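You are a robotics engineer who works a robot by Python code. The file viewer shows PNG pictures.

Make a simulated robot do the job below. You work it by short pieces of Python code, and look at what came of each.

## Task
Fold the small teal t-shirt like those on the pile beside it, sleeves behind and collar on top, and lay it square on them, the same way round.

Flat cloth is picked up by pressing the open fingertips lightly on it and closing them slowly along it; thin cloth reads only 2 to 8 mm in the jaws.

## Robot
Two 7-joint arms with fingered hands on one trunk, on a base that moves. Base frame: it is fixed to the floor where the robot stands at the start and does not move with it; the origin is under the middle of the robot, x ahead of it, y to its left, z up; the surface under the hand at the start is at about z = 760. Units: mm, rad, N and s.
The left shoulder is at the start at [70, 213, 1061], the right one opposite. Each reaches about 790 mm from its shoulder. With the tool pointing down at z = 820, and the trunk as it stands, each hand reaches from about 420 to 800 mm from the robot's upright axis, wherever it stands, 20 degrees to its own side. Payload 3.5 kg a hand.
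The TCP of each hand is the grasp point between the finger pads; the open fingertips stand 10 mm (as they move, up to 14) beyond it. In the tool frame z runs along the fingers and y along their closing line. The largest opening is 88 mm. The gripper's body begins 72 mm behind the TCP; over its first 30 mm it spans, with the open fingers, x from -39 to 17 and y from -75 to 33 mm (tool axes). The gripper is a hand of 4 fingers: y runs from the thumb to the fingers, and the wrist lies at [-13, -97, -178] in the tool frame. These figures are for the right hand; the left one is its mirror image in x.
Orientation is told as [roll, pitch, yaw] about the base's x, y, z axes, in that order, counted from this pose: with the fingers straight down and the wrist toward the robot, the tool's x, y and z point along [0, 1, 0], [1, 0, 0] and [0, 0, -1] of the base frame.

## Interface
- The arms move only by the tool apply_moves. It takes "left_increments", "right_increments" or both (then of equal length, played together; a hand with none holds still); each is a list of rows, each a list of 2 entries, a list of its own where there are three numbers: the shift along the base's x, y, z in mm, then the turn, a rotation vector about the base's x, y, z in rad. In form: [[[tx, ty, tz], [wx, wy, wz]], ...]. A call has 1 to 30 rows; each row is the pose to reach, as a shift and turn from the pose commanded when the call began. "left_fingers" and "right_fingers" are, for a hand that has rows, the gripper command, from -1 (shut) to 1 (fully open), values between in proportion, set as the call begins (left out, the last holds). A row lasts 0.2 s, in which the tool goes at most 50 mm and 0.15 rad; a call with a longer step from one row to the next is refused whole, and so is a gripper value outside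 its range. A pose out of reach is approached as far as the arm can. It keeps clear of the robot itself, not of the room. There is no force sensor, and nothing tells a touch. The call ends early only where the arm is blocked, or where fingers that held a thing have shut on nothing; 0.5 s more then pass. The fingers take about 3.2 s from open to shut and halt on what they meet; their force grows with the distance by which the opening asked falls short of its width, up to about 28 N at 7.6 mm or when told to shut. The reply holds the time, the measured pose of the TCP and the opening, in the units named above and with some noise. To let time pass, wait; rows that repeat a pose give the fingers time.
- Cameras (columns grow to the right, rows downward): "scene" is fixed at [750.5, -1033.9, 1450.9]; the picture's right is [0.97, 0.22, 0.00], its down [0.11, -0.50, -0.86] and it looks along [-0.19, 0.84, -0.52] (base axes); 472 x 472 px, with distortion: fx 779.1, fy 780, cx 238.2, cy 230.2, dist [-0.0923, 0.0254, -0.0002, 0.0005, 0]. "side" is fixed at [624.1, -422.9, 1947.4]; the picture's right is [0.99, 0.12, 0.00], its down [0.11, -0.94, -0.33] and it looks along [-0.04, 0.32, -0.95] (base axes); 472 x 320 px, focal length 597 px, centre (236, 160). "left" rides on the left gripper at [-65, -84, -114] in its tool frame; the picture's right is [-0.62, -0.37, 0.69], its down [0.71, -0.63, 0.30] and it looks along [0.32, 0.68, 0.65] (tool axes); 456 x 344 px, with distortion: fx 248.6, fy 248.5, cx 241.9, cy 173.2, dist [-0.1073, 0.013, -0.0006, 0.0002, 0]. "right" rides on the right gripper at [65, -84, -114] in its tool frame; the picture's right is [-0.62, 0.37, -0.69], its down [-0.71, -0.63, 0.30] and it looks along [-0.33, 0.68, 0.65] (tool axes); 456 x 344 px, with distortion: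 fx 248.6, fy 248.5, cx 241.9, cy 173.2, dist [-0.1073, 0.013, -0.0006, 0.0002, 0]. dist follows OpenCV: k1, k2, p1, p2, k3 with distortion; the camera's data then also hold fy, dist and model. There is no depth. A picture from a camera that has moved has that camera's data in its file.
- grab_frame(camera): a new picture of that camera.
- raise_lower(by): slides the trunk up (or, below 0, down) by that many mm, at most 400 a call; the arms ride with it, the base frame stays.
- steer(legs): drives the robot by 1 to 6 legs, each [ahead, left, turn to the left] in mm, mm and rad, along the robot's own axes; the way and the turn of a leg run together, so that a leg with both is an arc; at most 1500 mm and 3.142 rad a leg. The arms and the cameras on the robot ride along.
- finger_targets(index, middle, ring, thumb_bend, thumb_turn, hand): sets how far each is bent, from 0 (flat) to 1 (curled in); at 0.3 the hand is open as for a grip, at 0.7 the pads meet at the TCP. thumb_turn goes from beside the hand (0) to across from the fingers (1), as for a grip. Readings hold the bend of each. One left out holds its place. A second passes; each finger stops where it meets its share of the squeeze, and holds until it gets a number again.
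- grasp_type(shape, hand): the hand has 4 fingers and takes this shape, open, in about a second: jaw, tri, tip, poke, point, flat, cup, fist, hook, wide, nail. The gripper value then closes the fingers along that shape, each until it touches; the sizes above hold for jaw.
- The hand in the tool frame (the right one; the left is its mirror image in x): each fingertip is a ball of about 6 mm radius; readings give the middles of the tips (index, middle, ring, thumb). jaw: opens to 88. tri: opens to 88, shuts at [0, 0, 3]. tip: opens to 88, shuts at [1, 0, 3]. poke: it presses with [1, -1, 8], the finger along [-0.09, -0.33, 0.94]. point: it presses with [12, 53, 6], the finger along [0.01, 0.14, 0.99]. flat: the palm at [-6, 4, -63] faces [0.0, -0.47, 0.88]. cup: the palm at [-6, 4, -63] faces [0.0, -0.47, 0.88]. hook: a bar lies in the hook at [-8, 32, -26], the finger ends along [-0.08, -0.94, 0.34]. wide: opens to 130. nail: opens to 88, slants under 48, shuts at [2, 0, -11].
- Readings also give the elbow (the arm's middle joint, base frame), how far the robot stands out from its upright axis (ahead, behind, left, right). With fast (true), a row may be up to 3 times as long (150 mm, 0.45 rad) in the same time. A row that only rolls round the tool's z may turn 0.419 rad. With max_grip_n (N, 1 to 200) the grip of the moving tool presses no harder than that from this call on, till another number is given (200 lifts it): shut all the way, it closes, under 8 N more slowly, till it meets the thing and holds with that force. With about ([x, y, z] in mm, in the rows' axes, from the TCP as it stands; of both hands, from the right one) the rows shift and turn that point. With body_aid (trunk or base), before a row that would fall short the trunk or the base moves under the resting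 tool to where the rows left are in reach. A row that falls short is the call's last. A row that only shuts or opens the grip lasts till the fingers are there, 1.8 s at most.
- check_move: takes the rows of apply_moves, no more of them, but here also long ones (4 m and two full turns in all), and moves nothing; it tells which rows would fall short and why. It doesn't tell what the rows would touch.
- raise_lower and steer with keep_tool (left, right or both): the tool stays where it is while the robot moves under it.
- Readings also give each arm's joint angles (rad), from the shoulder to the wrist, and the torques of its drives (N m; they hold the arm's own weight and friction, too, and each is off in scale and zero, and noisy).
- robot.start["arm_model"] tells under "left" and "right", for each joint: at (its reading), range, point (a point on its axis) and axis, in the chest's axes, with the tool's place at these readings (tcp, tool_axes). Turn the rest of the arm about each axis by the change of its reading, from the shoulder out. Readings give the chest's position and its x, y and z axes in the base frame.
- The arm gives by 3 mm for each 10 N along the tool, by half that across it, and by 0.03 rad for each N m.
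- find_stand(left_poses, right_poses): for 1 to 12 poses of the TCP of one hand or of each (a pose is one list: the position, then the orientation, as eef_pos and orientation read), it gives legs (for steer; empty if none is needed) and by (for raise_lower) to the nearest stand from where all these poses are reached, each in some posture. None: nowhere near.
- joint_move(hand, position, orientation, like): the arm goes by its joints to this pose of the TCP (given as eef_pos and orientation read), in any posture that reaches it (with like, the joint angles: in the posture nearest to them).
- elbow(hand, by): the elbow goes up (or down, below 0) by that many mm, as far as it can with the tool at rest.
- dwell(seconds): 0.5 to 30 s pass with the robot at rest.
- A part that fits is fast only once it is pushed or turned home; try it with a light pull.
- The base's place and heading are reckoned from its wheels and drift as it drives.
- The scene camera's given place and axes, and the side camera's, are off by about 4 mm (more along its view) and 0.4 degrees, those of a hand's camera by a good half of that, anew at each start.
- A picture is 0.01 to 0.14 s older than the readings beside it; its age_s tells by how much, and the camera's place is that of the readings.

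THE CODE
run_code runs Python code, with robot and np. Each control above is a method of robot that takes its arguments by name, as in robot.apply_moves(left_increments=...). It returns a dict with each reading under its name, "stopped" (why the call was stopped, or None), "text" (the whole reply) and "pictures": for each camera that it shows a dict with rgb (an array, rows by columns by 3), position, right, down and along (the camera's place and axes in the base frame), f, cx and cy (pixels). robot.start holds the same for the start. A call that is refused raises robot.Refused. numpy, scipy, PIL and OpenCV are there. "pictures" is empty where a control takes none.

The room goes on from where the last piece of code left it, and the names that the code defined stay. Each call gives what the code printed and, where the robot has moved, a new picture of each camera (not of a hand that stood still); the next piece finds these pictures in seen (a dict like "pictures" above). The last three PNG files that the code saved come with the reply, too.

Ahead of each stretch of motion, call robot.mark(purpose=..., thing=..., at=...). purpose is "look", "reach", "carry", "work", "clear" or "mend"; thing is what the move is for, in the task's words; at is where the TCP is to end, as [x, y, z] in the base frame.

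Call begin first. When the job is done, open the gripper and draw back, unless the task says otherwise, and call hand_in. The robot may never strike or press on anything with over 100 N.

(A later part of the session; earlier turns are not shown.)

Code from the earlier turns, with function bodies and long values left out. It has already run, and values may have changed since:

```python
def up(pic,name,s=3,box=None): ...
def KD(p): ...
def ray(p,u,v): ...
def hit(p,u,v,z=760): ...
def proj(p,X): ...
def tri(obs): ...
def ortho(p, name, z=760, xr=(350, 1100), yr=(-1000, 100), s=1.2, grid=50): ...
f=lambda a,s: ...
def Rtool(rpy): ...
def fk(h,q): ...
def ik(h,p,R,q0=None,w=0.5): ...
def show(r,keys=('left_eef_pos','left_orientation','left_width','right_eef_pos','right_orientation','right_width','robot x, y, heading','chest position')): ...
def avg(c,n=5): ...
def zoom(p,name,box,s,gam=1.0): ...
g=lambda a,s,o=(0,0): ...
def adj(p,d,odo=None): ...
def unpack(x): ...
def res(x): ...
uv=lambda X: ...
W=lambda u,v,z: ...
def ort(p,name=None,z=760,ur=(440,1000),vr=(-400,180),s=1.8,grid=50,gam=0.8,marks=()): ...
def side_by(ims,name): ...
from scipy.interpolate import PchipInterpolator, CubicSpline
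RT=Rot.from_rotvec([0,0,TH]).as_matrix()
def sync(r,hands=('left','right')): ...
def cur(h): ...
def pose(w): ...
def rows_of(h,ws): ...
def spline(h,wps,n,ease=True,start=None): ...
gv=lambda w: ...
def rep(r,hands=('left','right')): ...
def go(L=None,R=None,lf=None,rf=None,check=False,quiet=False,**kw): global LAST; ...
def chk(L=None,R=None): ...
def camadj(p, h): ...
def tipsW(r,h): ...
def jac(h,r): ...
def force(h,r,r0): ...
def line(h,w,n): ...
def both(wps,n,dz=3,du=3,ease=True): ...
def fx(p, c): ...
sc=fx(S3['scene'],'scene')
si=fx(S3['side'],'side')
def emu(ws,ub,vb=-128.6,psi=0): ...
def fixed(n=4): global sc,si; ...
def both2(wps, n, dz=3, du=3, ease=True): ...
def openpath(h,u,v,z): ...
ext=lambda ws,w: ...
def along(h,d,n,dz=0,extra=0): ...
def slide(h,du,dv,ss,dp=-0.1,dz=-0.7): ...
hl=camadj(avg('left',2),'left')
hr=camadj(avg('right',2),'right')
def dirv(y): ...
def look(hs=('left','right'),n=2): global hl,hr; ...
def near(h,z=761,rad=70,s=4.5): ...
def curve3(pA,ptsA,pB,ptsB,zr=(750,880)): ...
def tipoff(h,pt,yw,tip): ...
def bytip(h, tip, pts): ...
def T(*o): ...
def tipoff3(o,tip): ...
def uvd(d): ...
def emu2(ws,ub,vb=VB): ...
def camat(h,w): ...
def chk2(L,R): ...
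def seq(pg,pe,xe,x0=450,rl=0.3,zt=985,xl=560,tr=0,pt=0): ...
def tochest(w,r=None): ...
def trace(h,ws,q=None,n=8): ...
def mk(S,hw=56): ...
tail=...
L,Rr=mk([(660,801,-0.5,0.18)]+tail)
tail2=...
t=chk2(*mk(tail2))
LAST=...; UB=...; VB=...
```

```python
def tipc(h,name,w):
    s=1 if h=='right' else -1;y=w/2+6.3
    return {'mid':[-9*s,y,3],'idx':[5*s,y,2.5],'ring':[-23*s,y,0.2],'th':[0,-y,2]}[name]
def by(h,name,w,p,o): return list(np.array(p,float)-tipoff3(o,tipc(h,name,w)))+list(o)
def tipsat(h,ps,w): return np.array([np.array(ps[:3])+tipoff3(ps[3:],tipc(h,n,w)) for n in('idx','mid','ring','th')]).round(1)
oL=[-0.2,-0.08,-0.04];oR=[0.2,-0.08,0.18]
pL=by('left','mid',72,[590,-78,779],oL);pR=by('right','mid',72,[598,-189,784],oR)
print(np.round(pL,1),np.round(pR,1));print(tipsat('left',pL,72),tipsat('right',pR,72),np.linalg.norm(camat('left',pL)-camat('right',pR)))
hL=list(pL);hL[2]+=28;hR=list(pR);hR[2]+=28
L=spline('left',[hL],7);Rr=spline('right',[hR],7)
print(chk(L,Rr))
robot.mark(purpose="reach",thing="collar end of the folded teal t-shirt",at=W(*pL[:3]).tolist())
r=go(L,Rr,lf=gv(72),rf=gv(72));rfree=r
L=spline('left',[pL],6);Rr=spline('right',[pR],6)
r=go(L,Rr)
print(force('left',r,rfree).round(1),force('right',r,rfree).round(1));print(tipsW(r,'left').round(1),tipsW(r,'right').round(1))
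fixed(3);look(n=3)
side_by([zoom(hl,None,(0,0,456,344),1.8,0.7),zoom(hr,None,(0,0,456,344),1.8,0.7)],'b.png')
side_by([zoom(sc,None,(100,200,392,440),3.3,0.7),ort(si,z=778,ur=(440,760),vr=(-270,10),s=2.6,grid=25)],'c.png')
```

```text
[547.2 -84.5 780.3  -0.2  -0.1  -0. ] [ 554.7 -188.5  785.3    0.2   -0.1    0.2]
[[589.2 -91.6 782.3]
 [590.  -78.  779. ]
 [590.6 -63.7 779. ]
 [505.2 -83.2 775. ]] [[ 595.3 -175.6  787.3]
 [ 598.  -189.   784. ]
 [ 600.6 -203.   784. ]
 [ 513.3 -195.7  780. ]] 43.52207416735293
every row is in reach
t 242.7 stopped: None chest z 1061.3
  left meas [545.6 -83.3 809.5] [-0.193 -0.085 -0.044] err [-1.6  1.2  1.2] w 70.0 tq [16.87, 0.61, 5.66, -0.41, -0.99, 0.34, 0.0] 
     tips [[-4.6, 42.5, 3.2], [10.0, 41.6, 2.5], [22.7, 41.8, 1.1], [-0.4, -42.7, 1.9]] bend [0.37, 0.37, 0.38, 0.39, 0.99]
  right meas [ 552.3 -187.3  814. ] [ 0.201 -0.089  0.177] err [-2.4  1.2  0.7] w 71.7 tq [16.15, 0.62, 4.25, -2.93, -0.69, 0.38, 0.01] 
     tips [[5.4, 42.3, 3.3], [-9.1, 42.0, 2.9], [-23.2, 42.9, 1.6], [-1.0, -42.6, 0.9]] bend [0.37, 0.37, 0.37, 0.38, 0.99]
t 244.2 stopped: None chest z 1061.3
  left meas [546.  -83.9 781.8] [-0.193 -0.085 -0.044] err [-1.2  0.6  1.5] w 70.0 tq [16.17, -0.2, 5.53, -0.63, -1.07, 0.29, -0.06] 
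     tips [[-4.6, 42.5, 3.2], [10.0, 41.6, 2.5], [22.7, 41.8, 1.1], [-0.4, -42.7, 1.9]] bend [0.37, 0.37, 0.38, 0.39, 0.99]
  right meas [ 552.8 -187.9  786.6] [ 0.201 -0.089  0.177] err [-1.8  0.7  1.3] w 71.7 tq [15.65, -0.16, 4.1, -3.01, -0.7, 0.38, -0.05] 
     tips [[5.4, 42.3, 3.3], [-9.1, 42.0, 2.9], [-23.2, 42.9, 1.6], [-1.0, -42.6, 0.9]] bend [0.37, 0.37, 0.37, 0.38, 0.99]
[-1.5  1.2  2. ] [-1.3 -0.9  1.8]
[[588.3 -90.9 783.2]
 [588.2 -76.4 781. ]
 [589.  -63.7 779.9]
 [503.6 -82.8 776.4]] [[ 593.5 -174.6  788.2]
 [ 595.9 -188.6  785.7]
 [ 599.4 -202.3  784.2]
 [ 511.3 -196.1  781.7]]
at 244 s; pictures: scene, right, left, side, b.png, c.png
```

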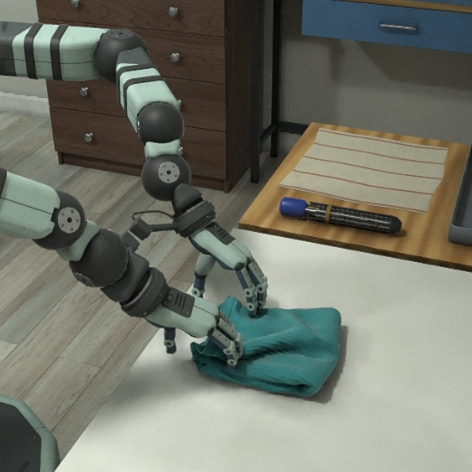

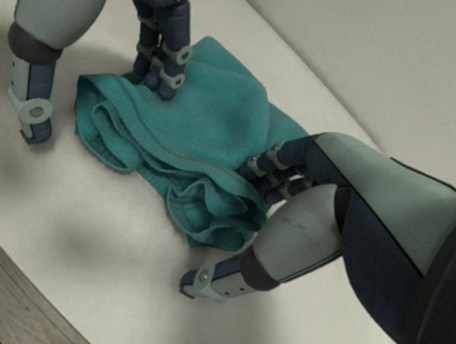

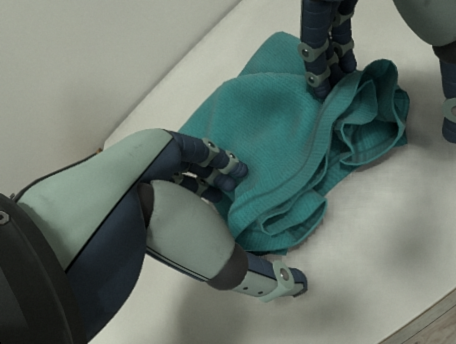

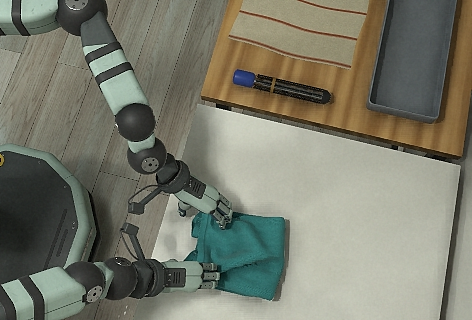

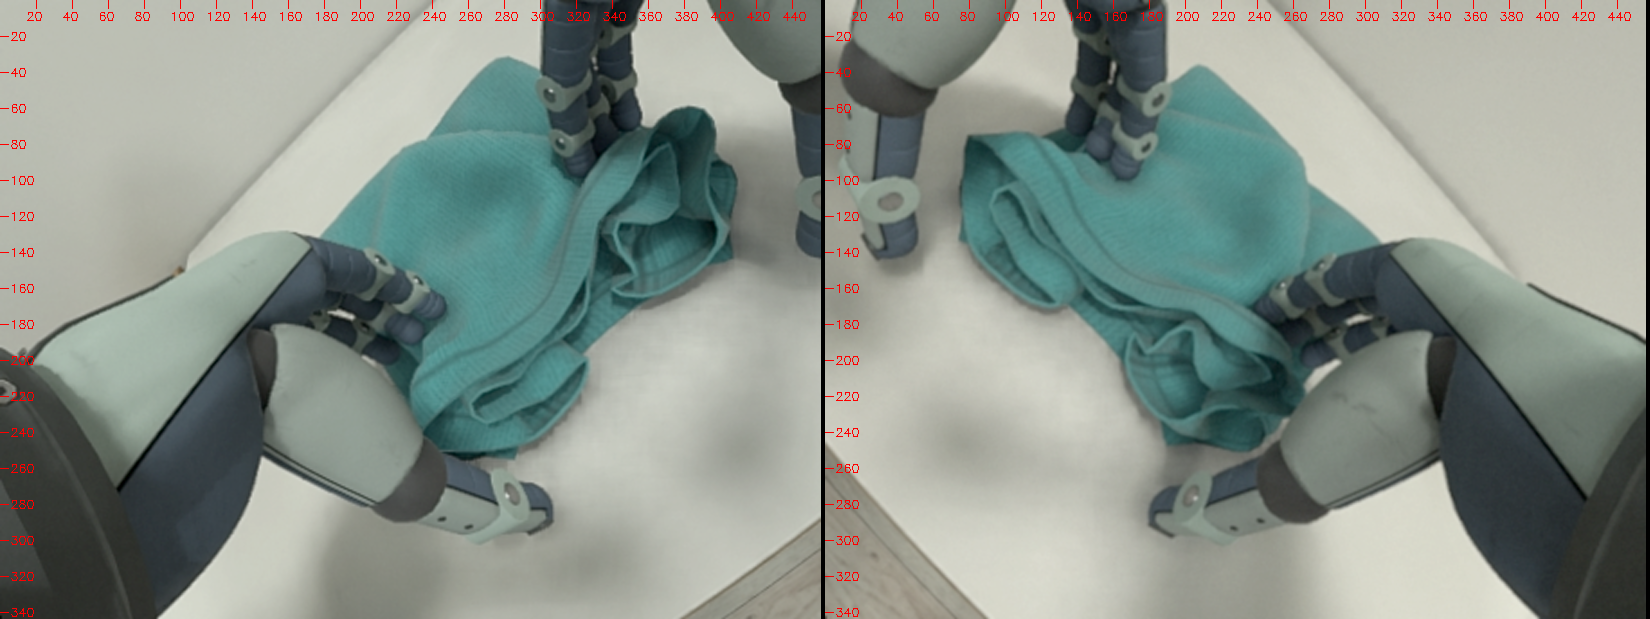

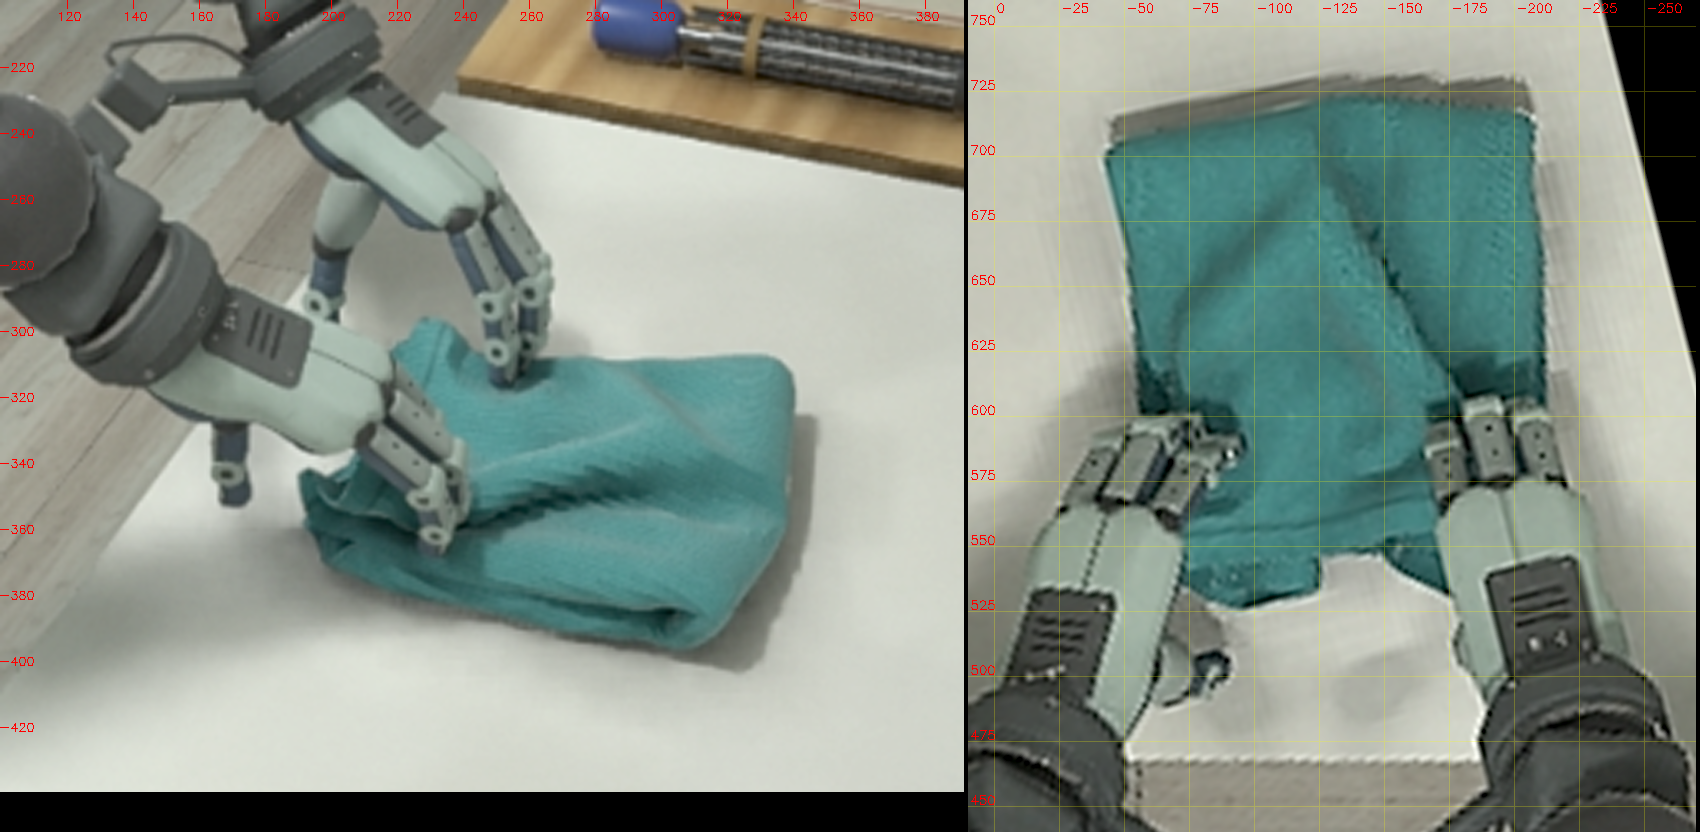

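```python
robot.mark(purpose="carry",thing="folded teal t-shirt (slide its collar end over the table edge)",at=W(440,-85,776).tolist())
pL[2]-=4.5;pR[2]-=4.5
r=go(line('left',pL,3),line('right',pR,3))
print(force('left',r,rfree).round(1),force('right',r,rfree).round(1));print(tipsW(r,'left').round(1),tipsW(r,'right').round(1))
look(n=3)
side_by([ort(hl,z=756.5,ur=(430,630),vr=(-240,-40),s=3.6,grid=20),ort(hr,z=761.5,ur=(430,630),vr=(-240,-40),s=3.6,grid=20)],'a.png')
```

```text
t 245.1 stopped: None chest z 1061.3
  left meas [545.8 -83.4 777.6] [-0.193 -0.085 -0.044] err [-1.3  1.1  1.8] w 70.3 tq [15.92, -0.17, 5.45, -0.89, -1.01, 0.28, -0.05] 
     tips [[-4.6, 42.5, 3.2], [10.0, 41.6, 2.5], [22.7, 41.8, 1.1], [-0.4, -42.7, 1.9]] bend [0.37, 0.37, 0.38, 0.39, 0.99]
  right meas [ 553.3 -187.4  781.5] [ 0.201 -0.089  0.177] err [-1.4  1.1  0.7] w 71.7 tq [15.6, -0.16, 3.98, -2.96, -0.68, 0.35, -0.05] 
     tips [[5.4, 42.3, 3.3], [-9.1, 42.0, 2.9], [-23.2, 42.9, 1.6], [-1.0, -42.6, 0.9]] bend [0.37, 0.37, 0.37, 0.38, 0.99]
[-1.9  1.2  2.6] [-1.2 -0.9  1.9]
[[588.1 -90.4 779. ]
 [588.  -75.9 776.8]
 [588.9 -63.2 775.7]
 [503.4 -82.3 772.2]] [[ 593.9 -174.1  783.1]
 [ 596.3 -188.2  780.6]
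 [ 599.8 -201.9  779.1]
 [ 511.7 -195.7  776.6]]
at 245 s; pictures: scene, right, left, side, a.png
```

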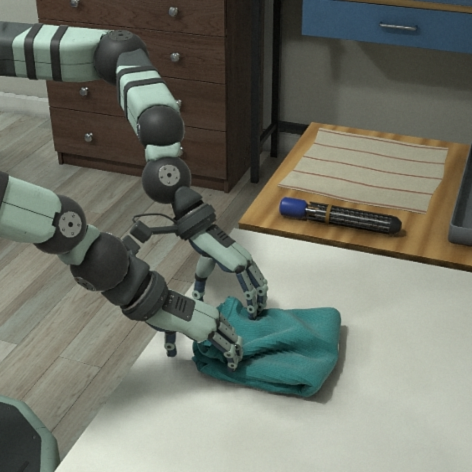

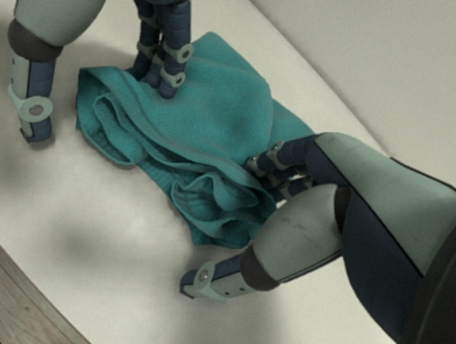

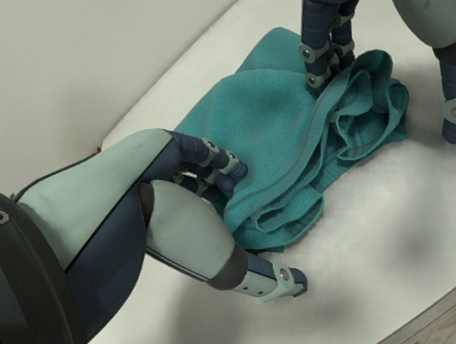

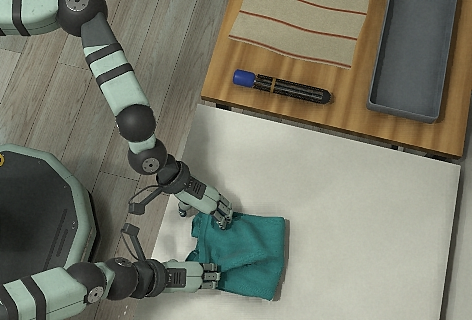

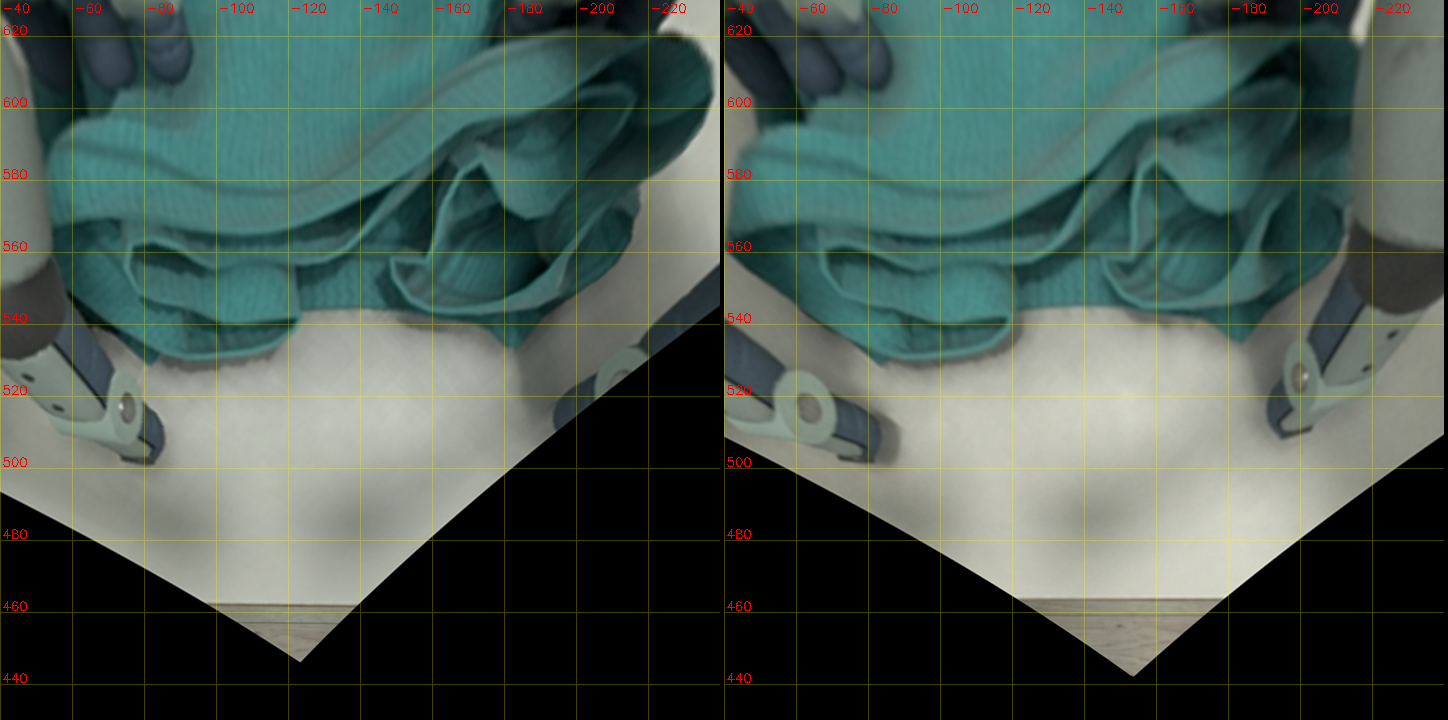

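```python
r1=LAST
oL=[-0.2,-0.05,-0.04];oR=[0.2,-0.05,0.18]
pL=by('left','mid',72,[589,-78,771.5],oL);pR=by('right','mid',72,[597,-189,775.5],oR)
r=go(line('left',pL,3),line('right',pR,3))
print(force('left',r,r1).round(1),force('right',r,r1).round(1));print(tipsW(r,'left').round(1),tipsW(r,'right').round(1))
```

```text
t 246.2 stopped: None chest z 1061.3
  left meas [544.7 -84.2 775.3] [-0.197 -0.056 -0.046] err [-1.5  0.3  1.2] w 70.3 tq [16.72, 0.28, 5.44, -0.47, -0.82, 0.26, 0.01] 
     tips [[-4.6, 42.5, 3.2], [9.1, 41.7, 2.6], [22.7, 41.8, 1.1], [-0.4, -42.7, 1.9]] bend [0.37, 0.37, 0.38, 0.39, 0.99]
  right meas [ 551.9 -187.8  779.7] [ 0.196 -0.059  0.178] err [-1.8  0.7  1.6] w 71.4 tq [14.99, -0.08, 3.79, -2.63, -0.48, 0.21, -0.02] 
     tips [[5.4, 42.3, 3.3], [-9.1, 42.0, 2.9], [-23.2, 42.9, 1.6], [-1.0, -42.6, 0.9]] bend [0.38, 0.37, 0.37, 0.38, 0.99]
[ 2.3 -1.3 -2.2] [0.7 0.3 0.6]
[[587.  -91.3 775.4]
 [586.9 -77.8 773.3]
 [587.7 -64.1 772.1]
 [502.2 -83.  771.1]] [[ 592.6 -174.4  780. ]
 [ 594.9 -188.5  777.6]
 [ 598.4 -202.2  776.2]
 [ 510.3 -196.1  776.1]]
at 246 s; pictures: scene, side
```

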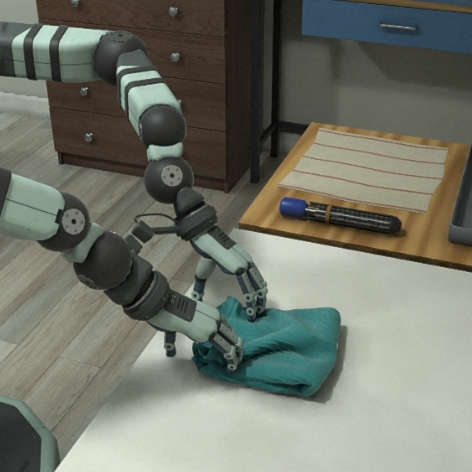

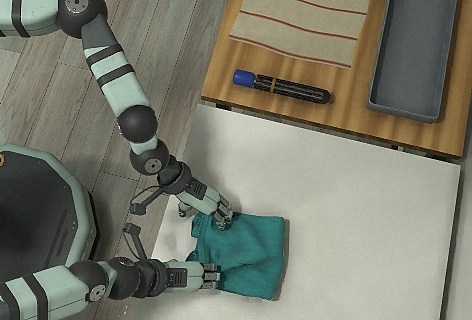

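```python
r1=LAST
pL[2]-=2;pR[2]-=2
r=go(line('left',pL,2),line('right',pR,2))
print(force('left',r,r1).round(1),force('right',r,r1).round(1))
qL=list(pL);qR=list(pR);qL[0]-=40;qR[0]-=43
r=go(spline('left',[qL],7),spline('right',[qR],7))
print(tipsW(r,'left').round(1),tipsW(r,'right').round(1))
fixed(3);look(n=3)
side_by([ort(hl,z=756.5,ur=(410,610),vr=(-240,-40),s=3.6,grid=20),ort(hr,z=761.5,ur=(410,610),vr=(-240,-40),s=3.6,grid=20)],'a.png')
side_by([zoom(sc,None,(80,200,372,440),3.3,0.7),ort(si,z=778,ur=(420,740),vr=(-270,10),s=2.6,grid=25)],'c.png')
```

```text
t 246.9 stopped: None chest z 1061.3
  left meas [544.6 -84.1 774.5] [-0.197 -0.058 -0.044] err [-1.6  0.5  2.4] w 70.3 tq [15.85, 0.0, 5.28, -0.17, -0.83, 0.26, -0.03] 
     tips [[-4.6, 42.5, 3.2], [9.1, 41.7, 2.6], [22.7, 41.8, 1.1], [-0.4, -42.7, 1.9]] bend [0.37, 0.37, 0.38, 0.39, 0.99]
  right meas [ 551.7 -187.8  778. ] [ 0.196 -0.063  0.177] err [-2.   0.7  1.9] w 72.8 tq [14.08, 0.32, 3.42, -1.91, -0.43, -0.01, -0.08] 
     tips [[5.3, 42.0, 4.4], [-8.7, 42.1, 2.9], [-23.2, 42.9, 1.6], [-1.0, -42.6, 0.9]] bend [0.37, 0.37, 0.37, 0.38, 0.99]
[-0.6  0.7  1.4] [ 0.8 -0.1  1. ]
t 248.8 stopped: None chest z 1059.7
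  left meas [504.8 -83.6 773.7] [-0.197 -0.058 -0.044] err [-1.4  0.9  1.6] w 70.0 tq [15.45, -0.02, 5.2, 0.08, -0.61, 0.22, 0.06] 
     tips [[-4.6, 42.5, 3.2], [9.4, 42.0, 3.6], [22.7, 41.8, 1.1], [-0.4, -42.7, 1.9]] bend [0.38, 0.37, 0.38, 0.39, 0.99]
  right meas [ 508.2 -187.8  777.9] [ 0.196 -0.061  0.177] err [-2.5  0.7  1.8] w 71.7 tq [13.97, 0.01, 3.82, -2.08, -0.34, -0.1, -0.04] 
     tips [[5.1, 42.0, 2.9], [-8.7, 42.1, 2.9], [-23.2, 42.9, 1.6], [-1.0, -42.6, 0.9]] bend [0.37, 0.37, 0.37, 0.38, 0.99]
[[547.1 -90.6 773.9]
 [547.4 -76.9 770.8]
 [547.8 -63.4 770.6]
 [462.3 -82.5 769.4]] [[ 548.6 -175.   778.6]
 [ 551.3 -188.2  775.9]
 [ 554.7 -202.3  774.4]
 [ 466.6 -196.1  774.2]]
at 249 s; pictures: scene, right, left, side, a.png, c.png
```

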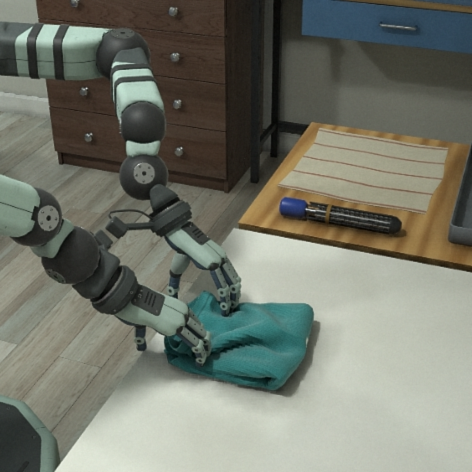

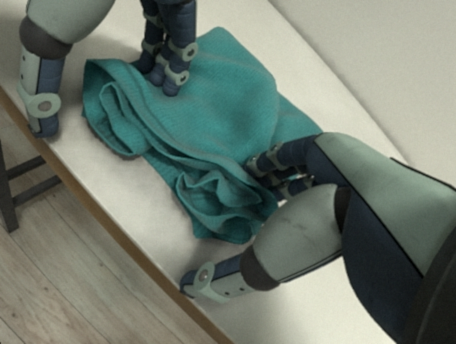

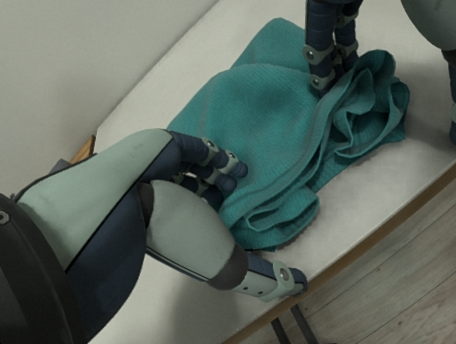

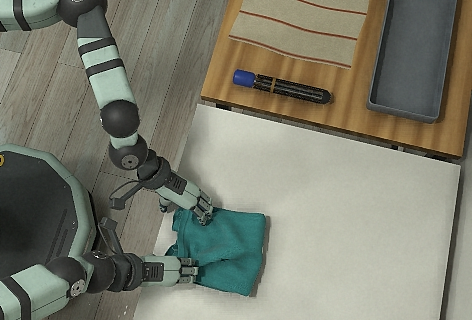

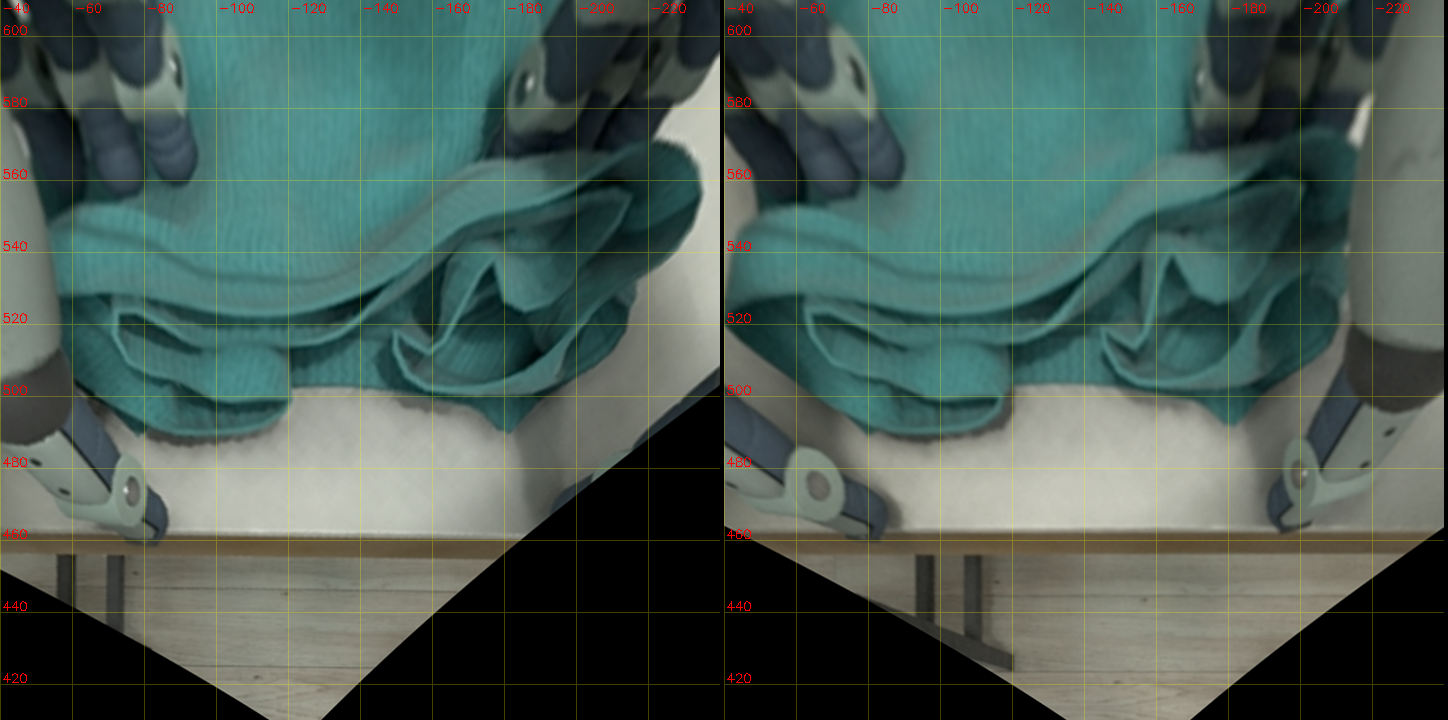

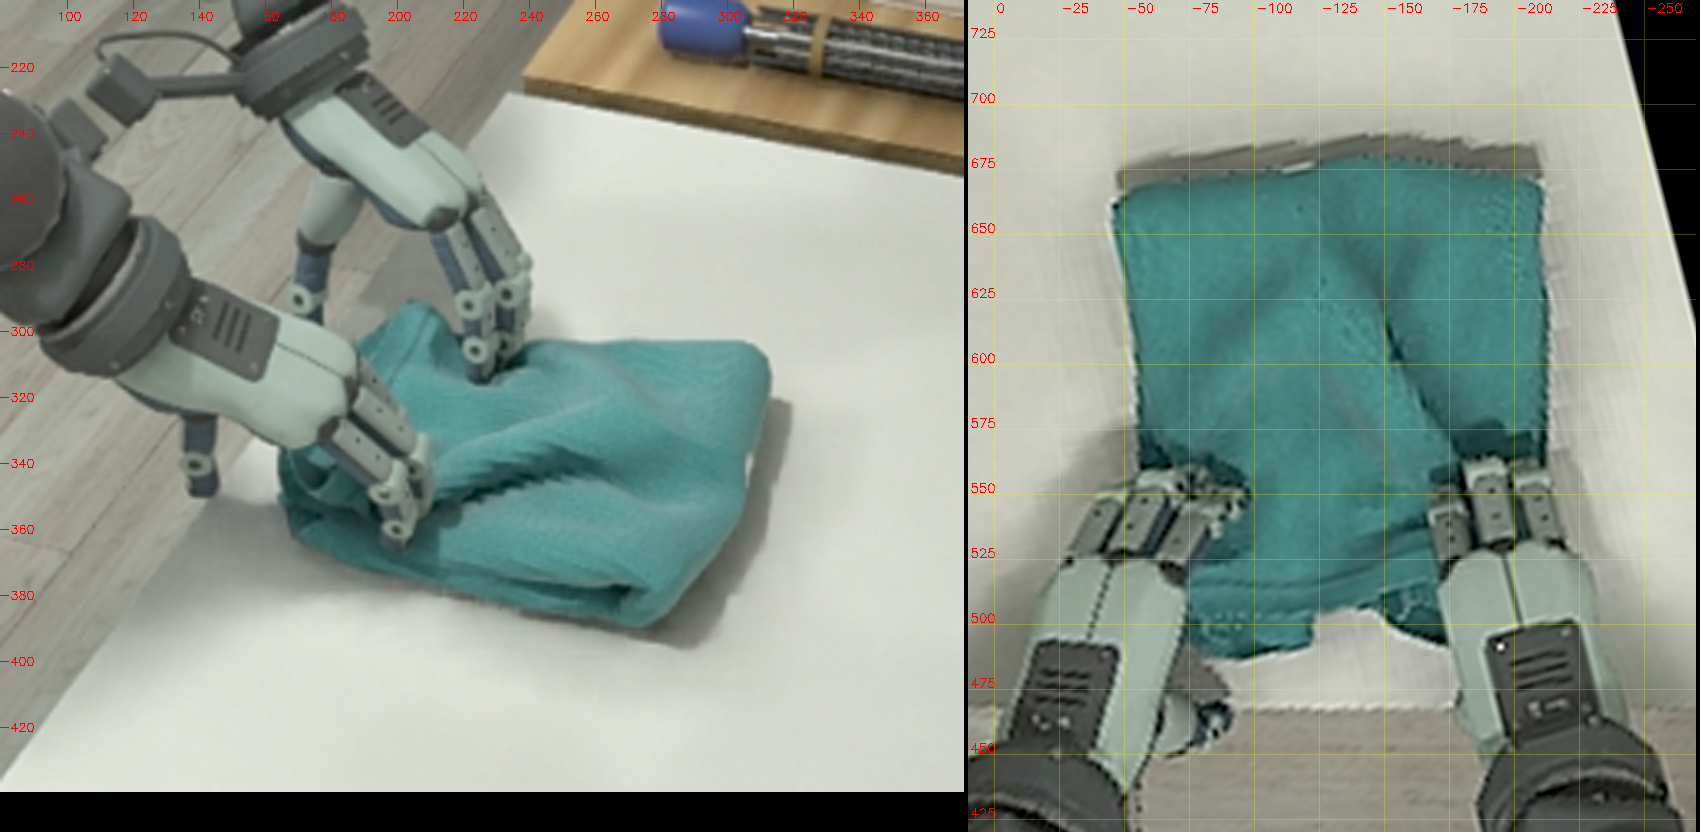

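```python
def path_mid(h,S,n,w=72):
    P_=np.array(S,float);t=np.linspace(0,1,len(S));s_=np.arange(1,n+1)/n;s_=0.45*s_+0.55*(0.5-0.5*np.cos(np.pi*s_))
    Q=PchipInterpolator(t,P_)(s_);return [by(h,'mid',w,q[:3],q[3:]) for q in Q]
L=path_mid('left',[[549,-78,769.5,-0.2,-0.05,-0.04],[520,-78,769.5,-0.2,-0.16,-0.05],[492,-78,769.8,-0.2,-0.4,-0.06],[475,-78,770.2,-0.2,-0.65,-0.07]],14)
Rr=path_mid('right',[[554,-189,773.5,0.2,-0.05,0.18],[525,-189,773.7,0.2,-0.16,0.16],[496,-189,774.2,0.2,-0.4,0.14],[478,-189,774.8,0.2,-0.65,0.13]],14)
print(chk(L,Rr),[round(np.linalg.norm(camat('left',a)-camat('right',b))) for a,b in zip(L,Rr)])
print([tipsat('left',a,72)[3][[0,2]].tolist() for a in L]);print(tipsat('left',L[-1],72))
r=go(L,Rr)
print(tipsW(r,'left').round(1),tipsW(r,'right').round(1));print(np.round(r['left_joint angles'],2),np.round(r['right_joint angles'],2))
fixed(3);look(n=3)
side_by([zoom(hl,None,(0,0,456,344),1.8,0.7),zoom(hr,None,(0,0,456,344),1.8,0.7)],'b.png')
side_by([zoom(sc,None,(30,200,300,440),3.5,0.7),ort(si,z=770,ur=(380,680),vr=(-270,10),s=2.8,grid=25)],'c.png')
```

```text
every row is in reach [43, 43, 43, 43, 44, 44, 45, 46, 47, 47, 48, 48, 49, 49]
[[460.6, 767.5], [456.1, 766.5], [450.4, 764.8], [444.0, 762.4], [437.1, 759.4], [429.7, 755.4], [422.4, 749.9], [416.3, 743.9], [411.9, 738.4], [409.0, 733.7], [407.0, 729.5], [406.0, 726.0], [405.6, 723.2], [405.5, 721.2]]
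[[472.1 -91.4 772.8]
 [475.  -78.  770.2]
 [476.  -63.8 770.2]
 [405.5 -81.8 721.2]]
t 253.4 stopped: None chest z 1061.4
  left meas [436.  -83.  749.7] [-0.19  -0.653 -0.078] err [-2.   0.6  1.3] w 70.3 tq [12.77, -0.24, 2.02, 0.29, -1.09, -0.04, -0.05] 
     tips [[-4.6, 42.5, 3.2], [9.4, 42.0, 3.6], [22.7, 41.8, 1.1], [-0.4, -42.7, 1.9]] bend [0.37, 0.37, 0.38, 0.39, 0.99]
  right meas [ 438.8 -183.9  754.7] [ 0.197 -0.653  0.127] err [-1.9  1.6  1.7] w 72.0 tq [12.53, 0.71, 0.6, -0.35, -0.58, 0.08, -0.03] 
     tips [[5.1, 42.0, 2.9], [-9.5, 42.8, 3.4], [-23.2, 42.9, 1.6], [-1.0, -42.6, 0.9]] bend [0.37, 0.37, 0.37, 0.38, 0.99]
[[470.7 -90.9 773.7]
 [473.2 -77.4 771. ]
 [474.1 -63.9 770.8]
 [403.2 -81.2 722.3]] [[ 472.3 -174.1  778.8]
 [ 476.8 -187.8  776.6]
 [ 479.2 -201.4  775.9]
 [ 406.  -188.9  728. ]]
[ 1.55  0.2   0.33  1.88 -1.34  1.25 -1.62] [ 1.78 -0.09  0.06  1.93 -0.96  1.35 -0.87]
at 253 s; pictures: scene, right, left, side, b.png, c.png
```

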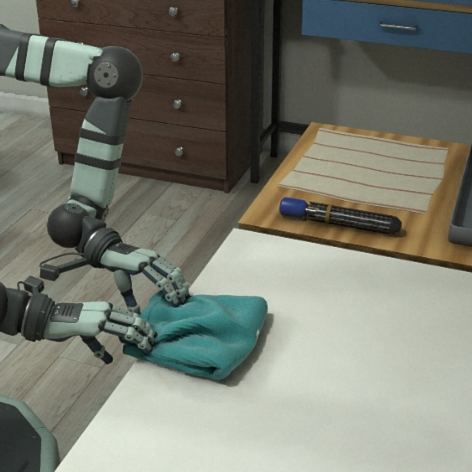

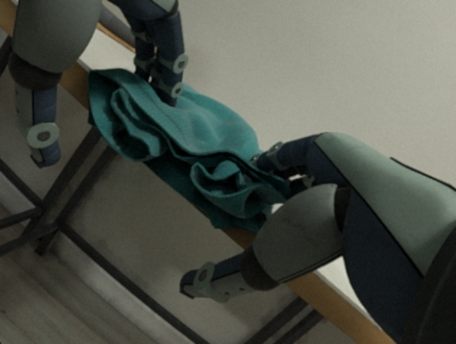

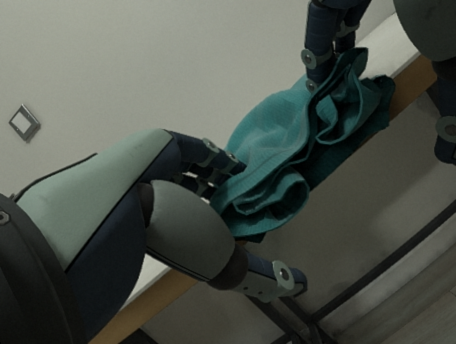

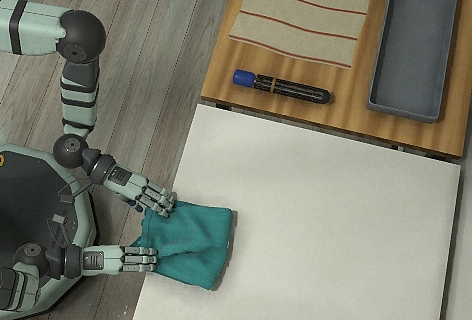

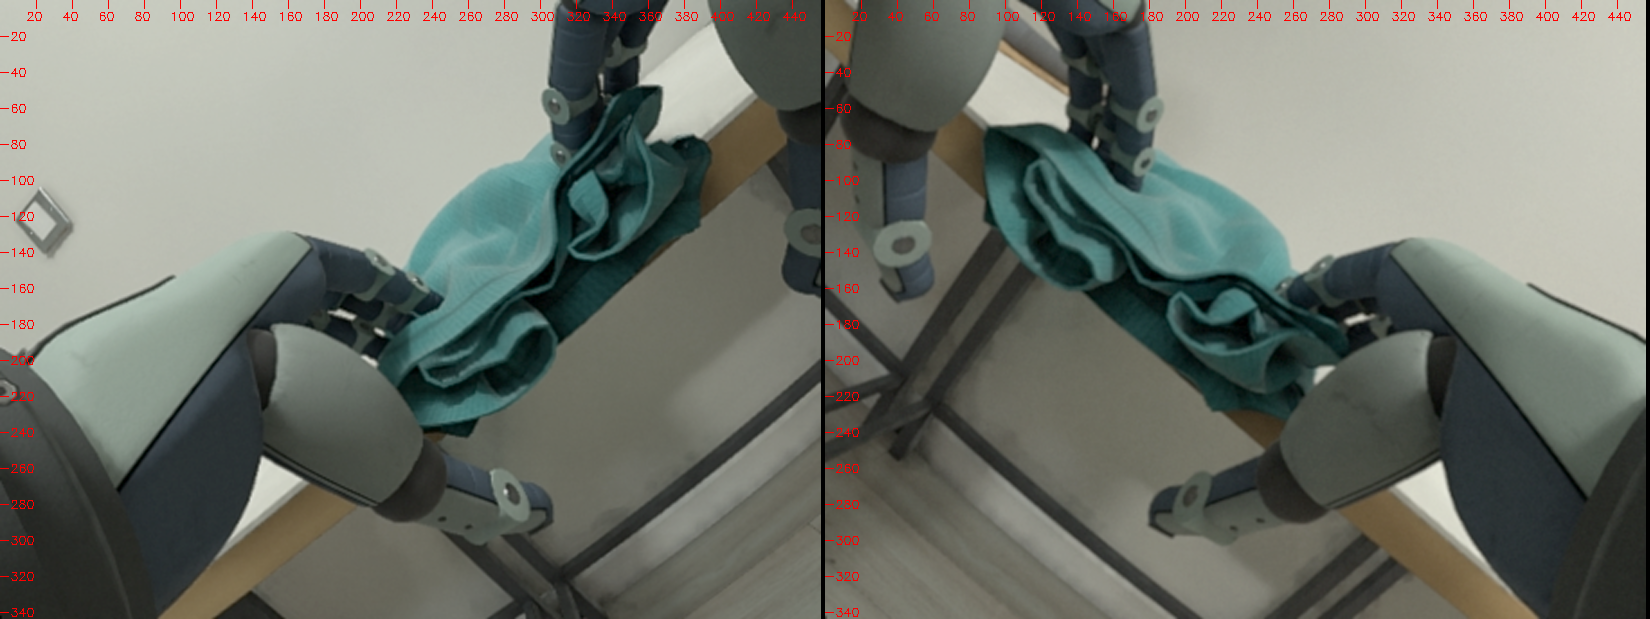

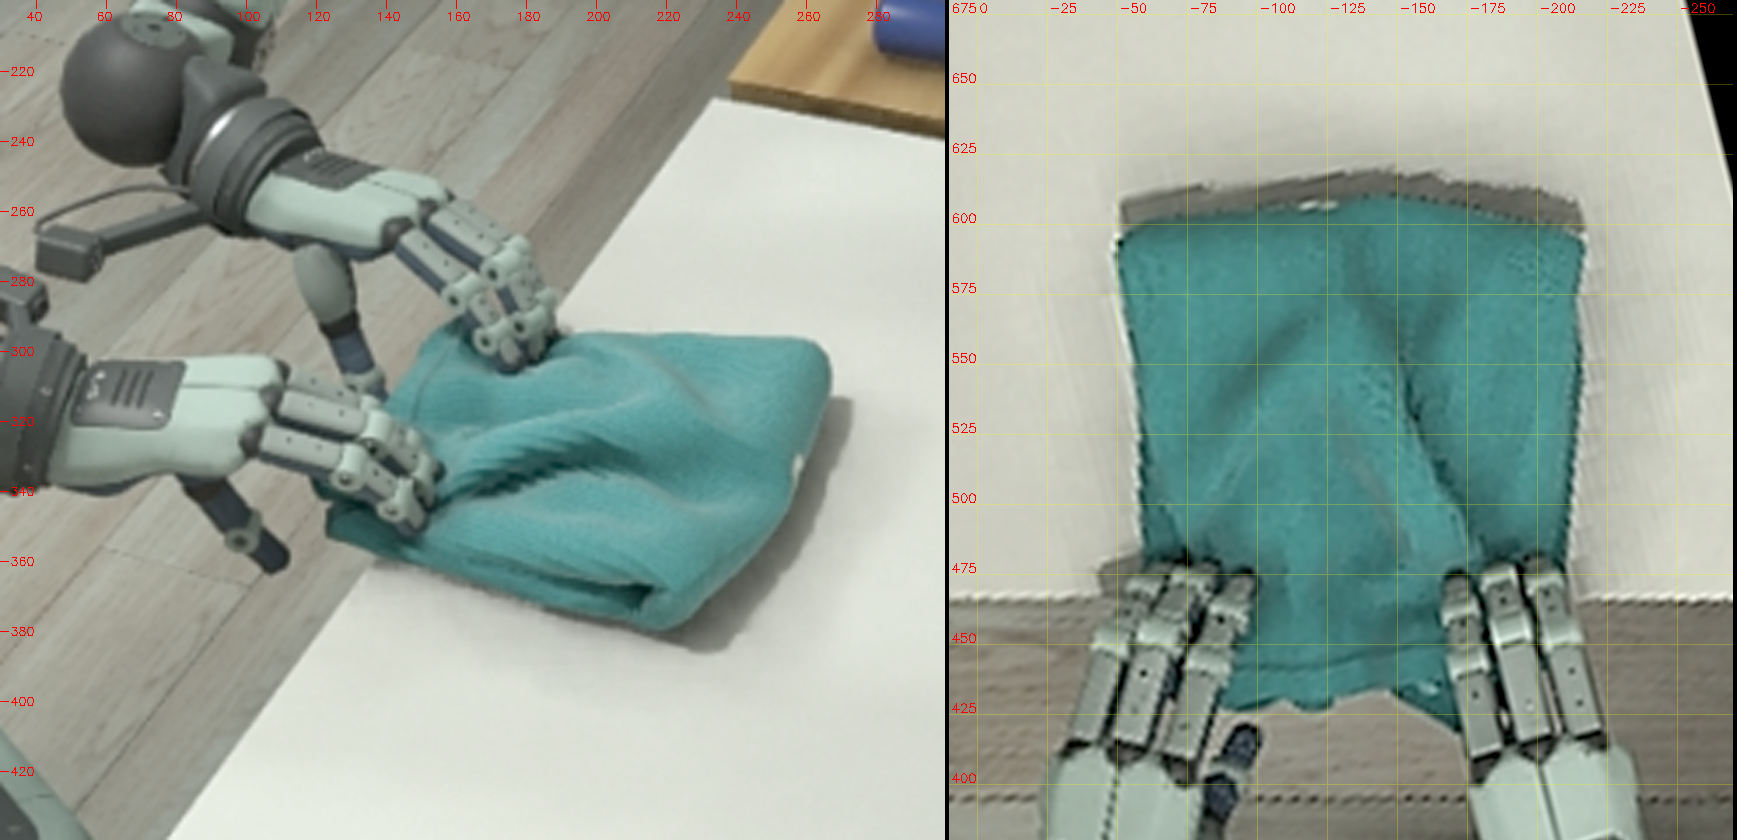

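```python
look(n=6)
side_by([zoom(hl,None,(190,30,420,280),3.8,0.5),zoom(hr,None,(70,30,300,280),3.8,0.5)],'b.png')
T((hl,262,241),(hr,89,122))
T((hl,387,128),(hr,214,227))
T((hl,393,79),(hr,262,232))
```

```text
[444.5 -74.1 734.6] [[-2.3, -2.8], [-2.7, 2.5]]
[ 440.9 -180.3  739.8] [[-3.4, -3.4], [-3.1, 3.5]]
[ 451.1 -207.6  756.6] [[-2.0, -1.9], [-1.7, 2.1]]
at 253 s; pictures: b.png
```

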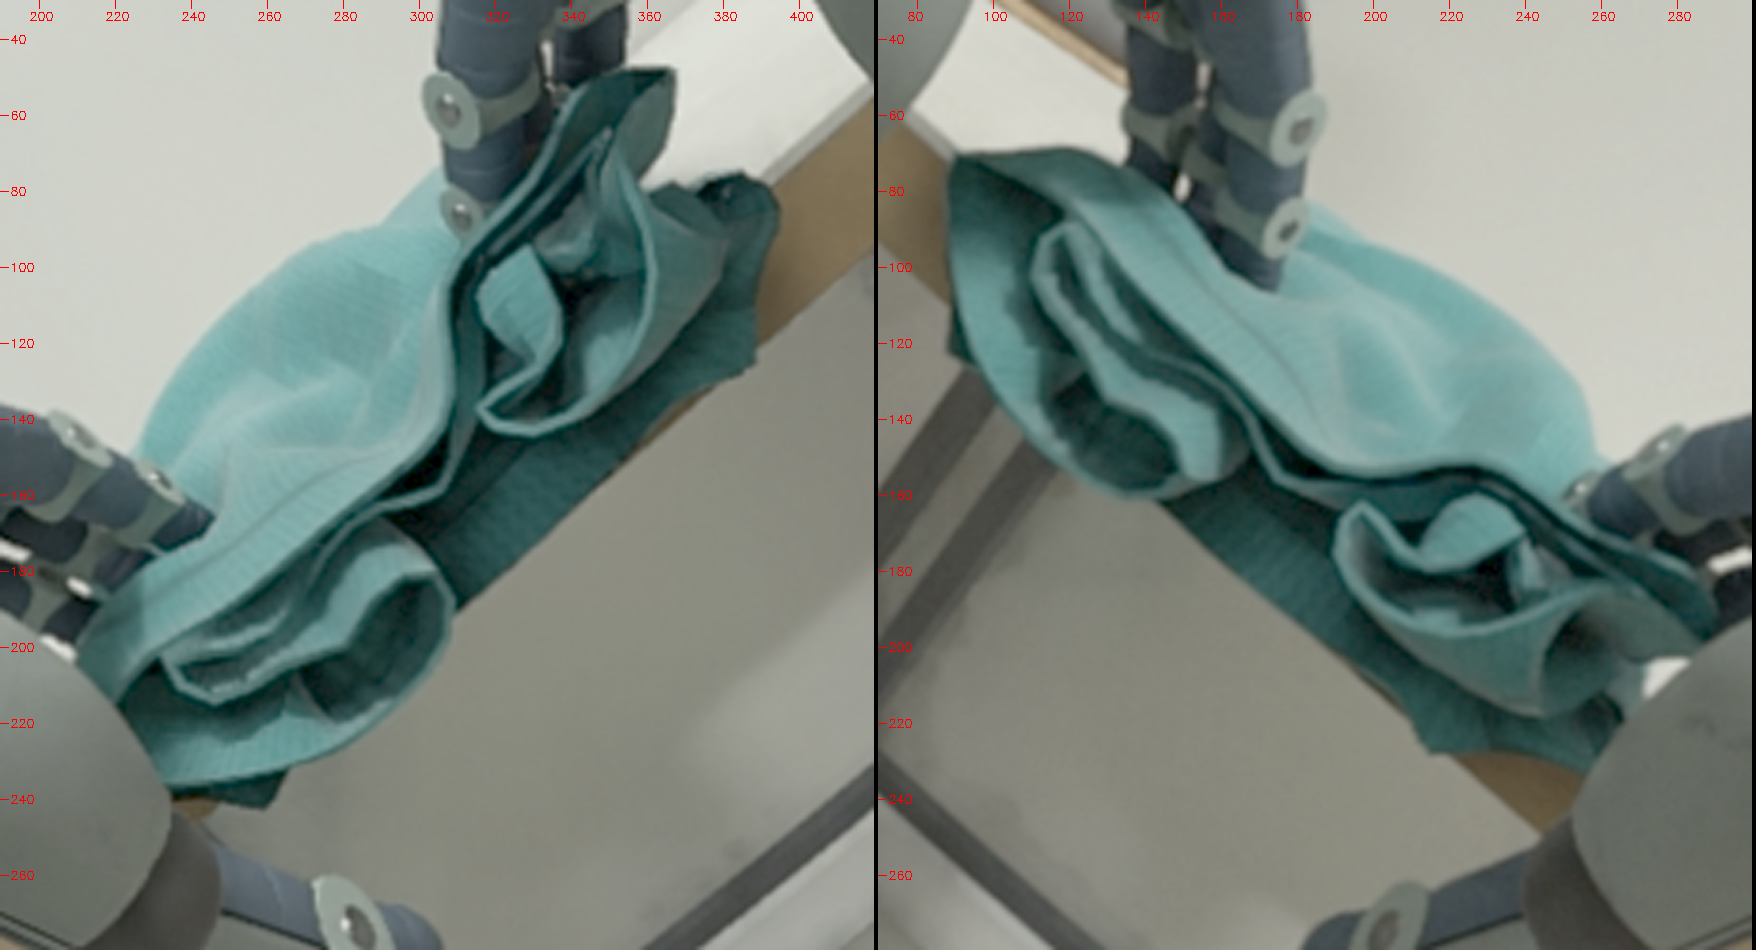

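```python
OFF={'left':np.array([3,-3,-0.5]),'right':np.array([1,-1.5,-5.5])}
def tr_(p,h):
    q=dict(p);q['position']=np.array(p['position'],float)+RT@OFF[h];return q
HL,HR=tr_(hl,'left'),tr_(hr,'right')
T((HL,262,241),(HR,89,122))
T((HL,387,128),(HR,214,227))
T((HL,393,79),(HR,262,232))
T((HL,366,49),(HR,290,193))
print(proj(sc,W(436,-183,741)),proj(sc,W(445,-208,757)),proj(sc,W(425,-185,745)))
print(tipsW(LAST,'left')+OFF['left']);print(tipsW(LAST,'right')+OFF['right'])
fixed(8);zoom(sc,'a.png',(85,290,185,380),11,0.6)
```

```text
[441.6 -78.4 733.7] [[0.3, 0.4], [0.4, -0.4]]
[ 438.4 -181.3  738.6] [[-0.2, -0.2], [-0.2, 0.3]]
[ 448.3 -207.7  754.9] [[1.0, 0.9], [0.8, -1.0]]
[ 440.3 -200.7  783.8] [[-1.9, -2.8], [-2.5, 2.2]]
[128.049 352.098] [124.65  355.581] [120.214 348.992]
[[473.654 -93.878 773.216]
 [476.163 -80.36  770.5  ]
 [477.093 -66.859 770.333]
 [406.236 -84.226 721.835]]
[[ 473.325 -175.552  773.252]
 [ 477.774 -189.319  771.079]
 [ 480.151 -202.914  770.412]
 [ 407.016 -190.444  722.461]]
at 253 s; pictures: a.png
```

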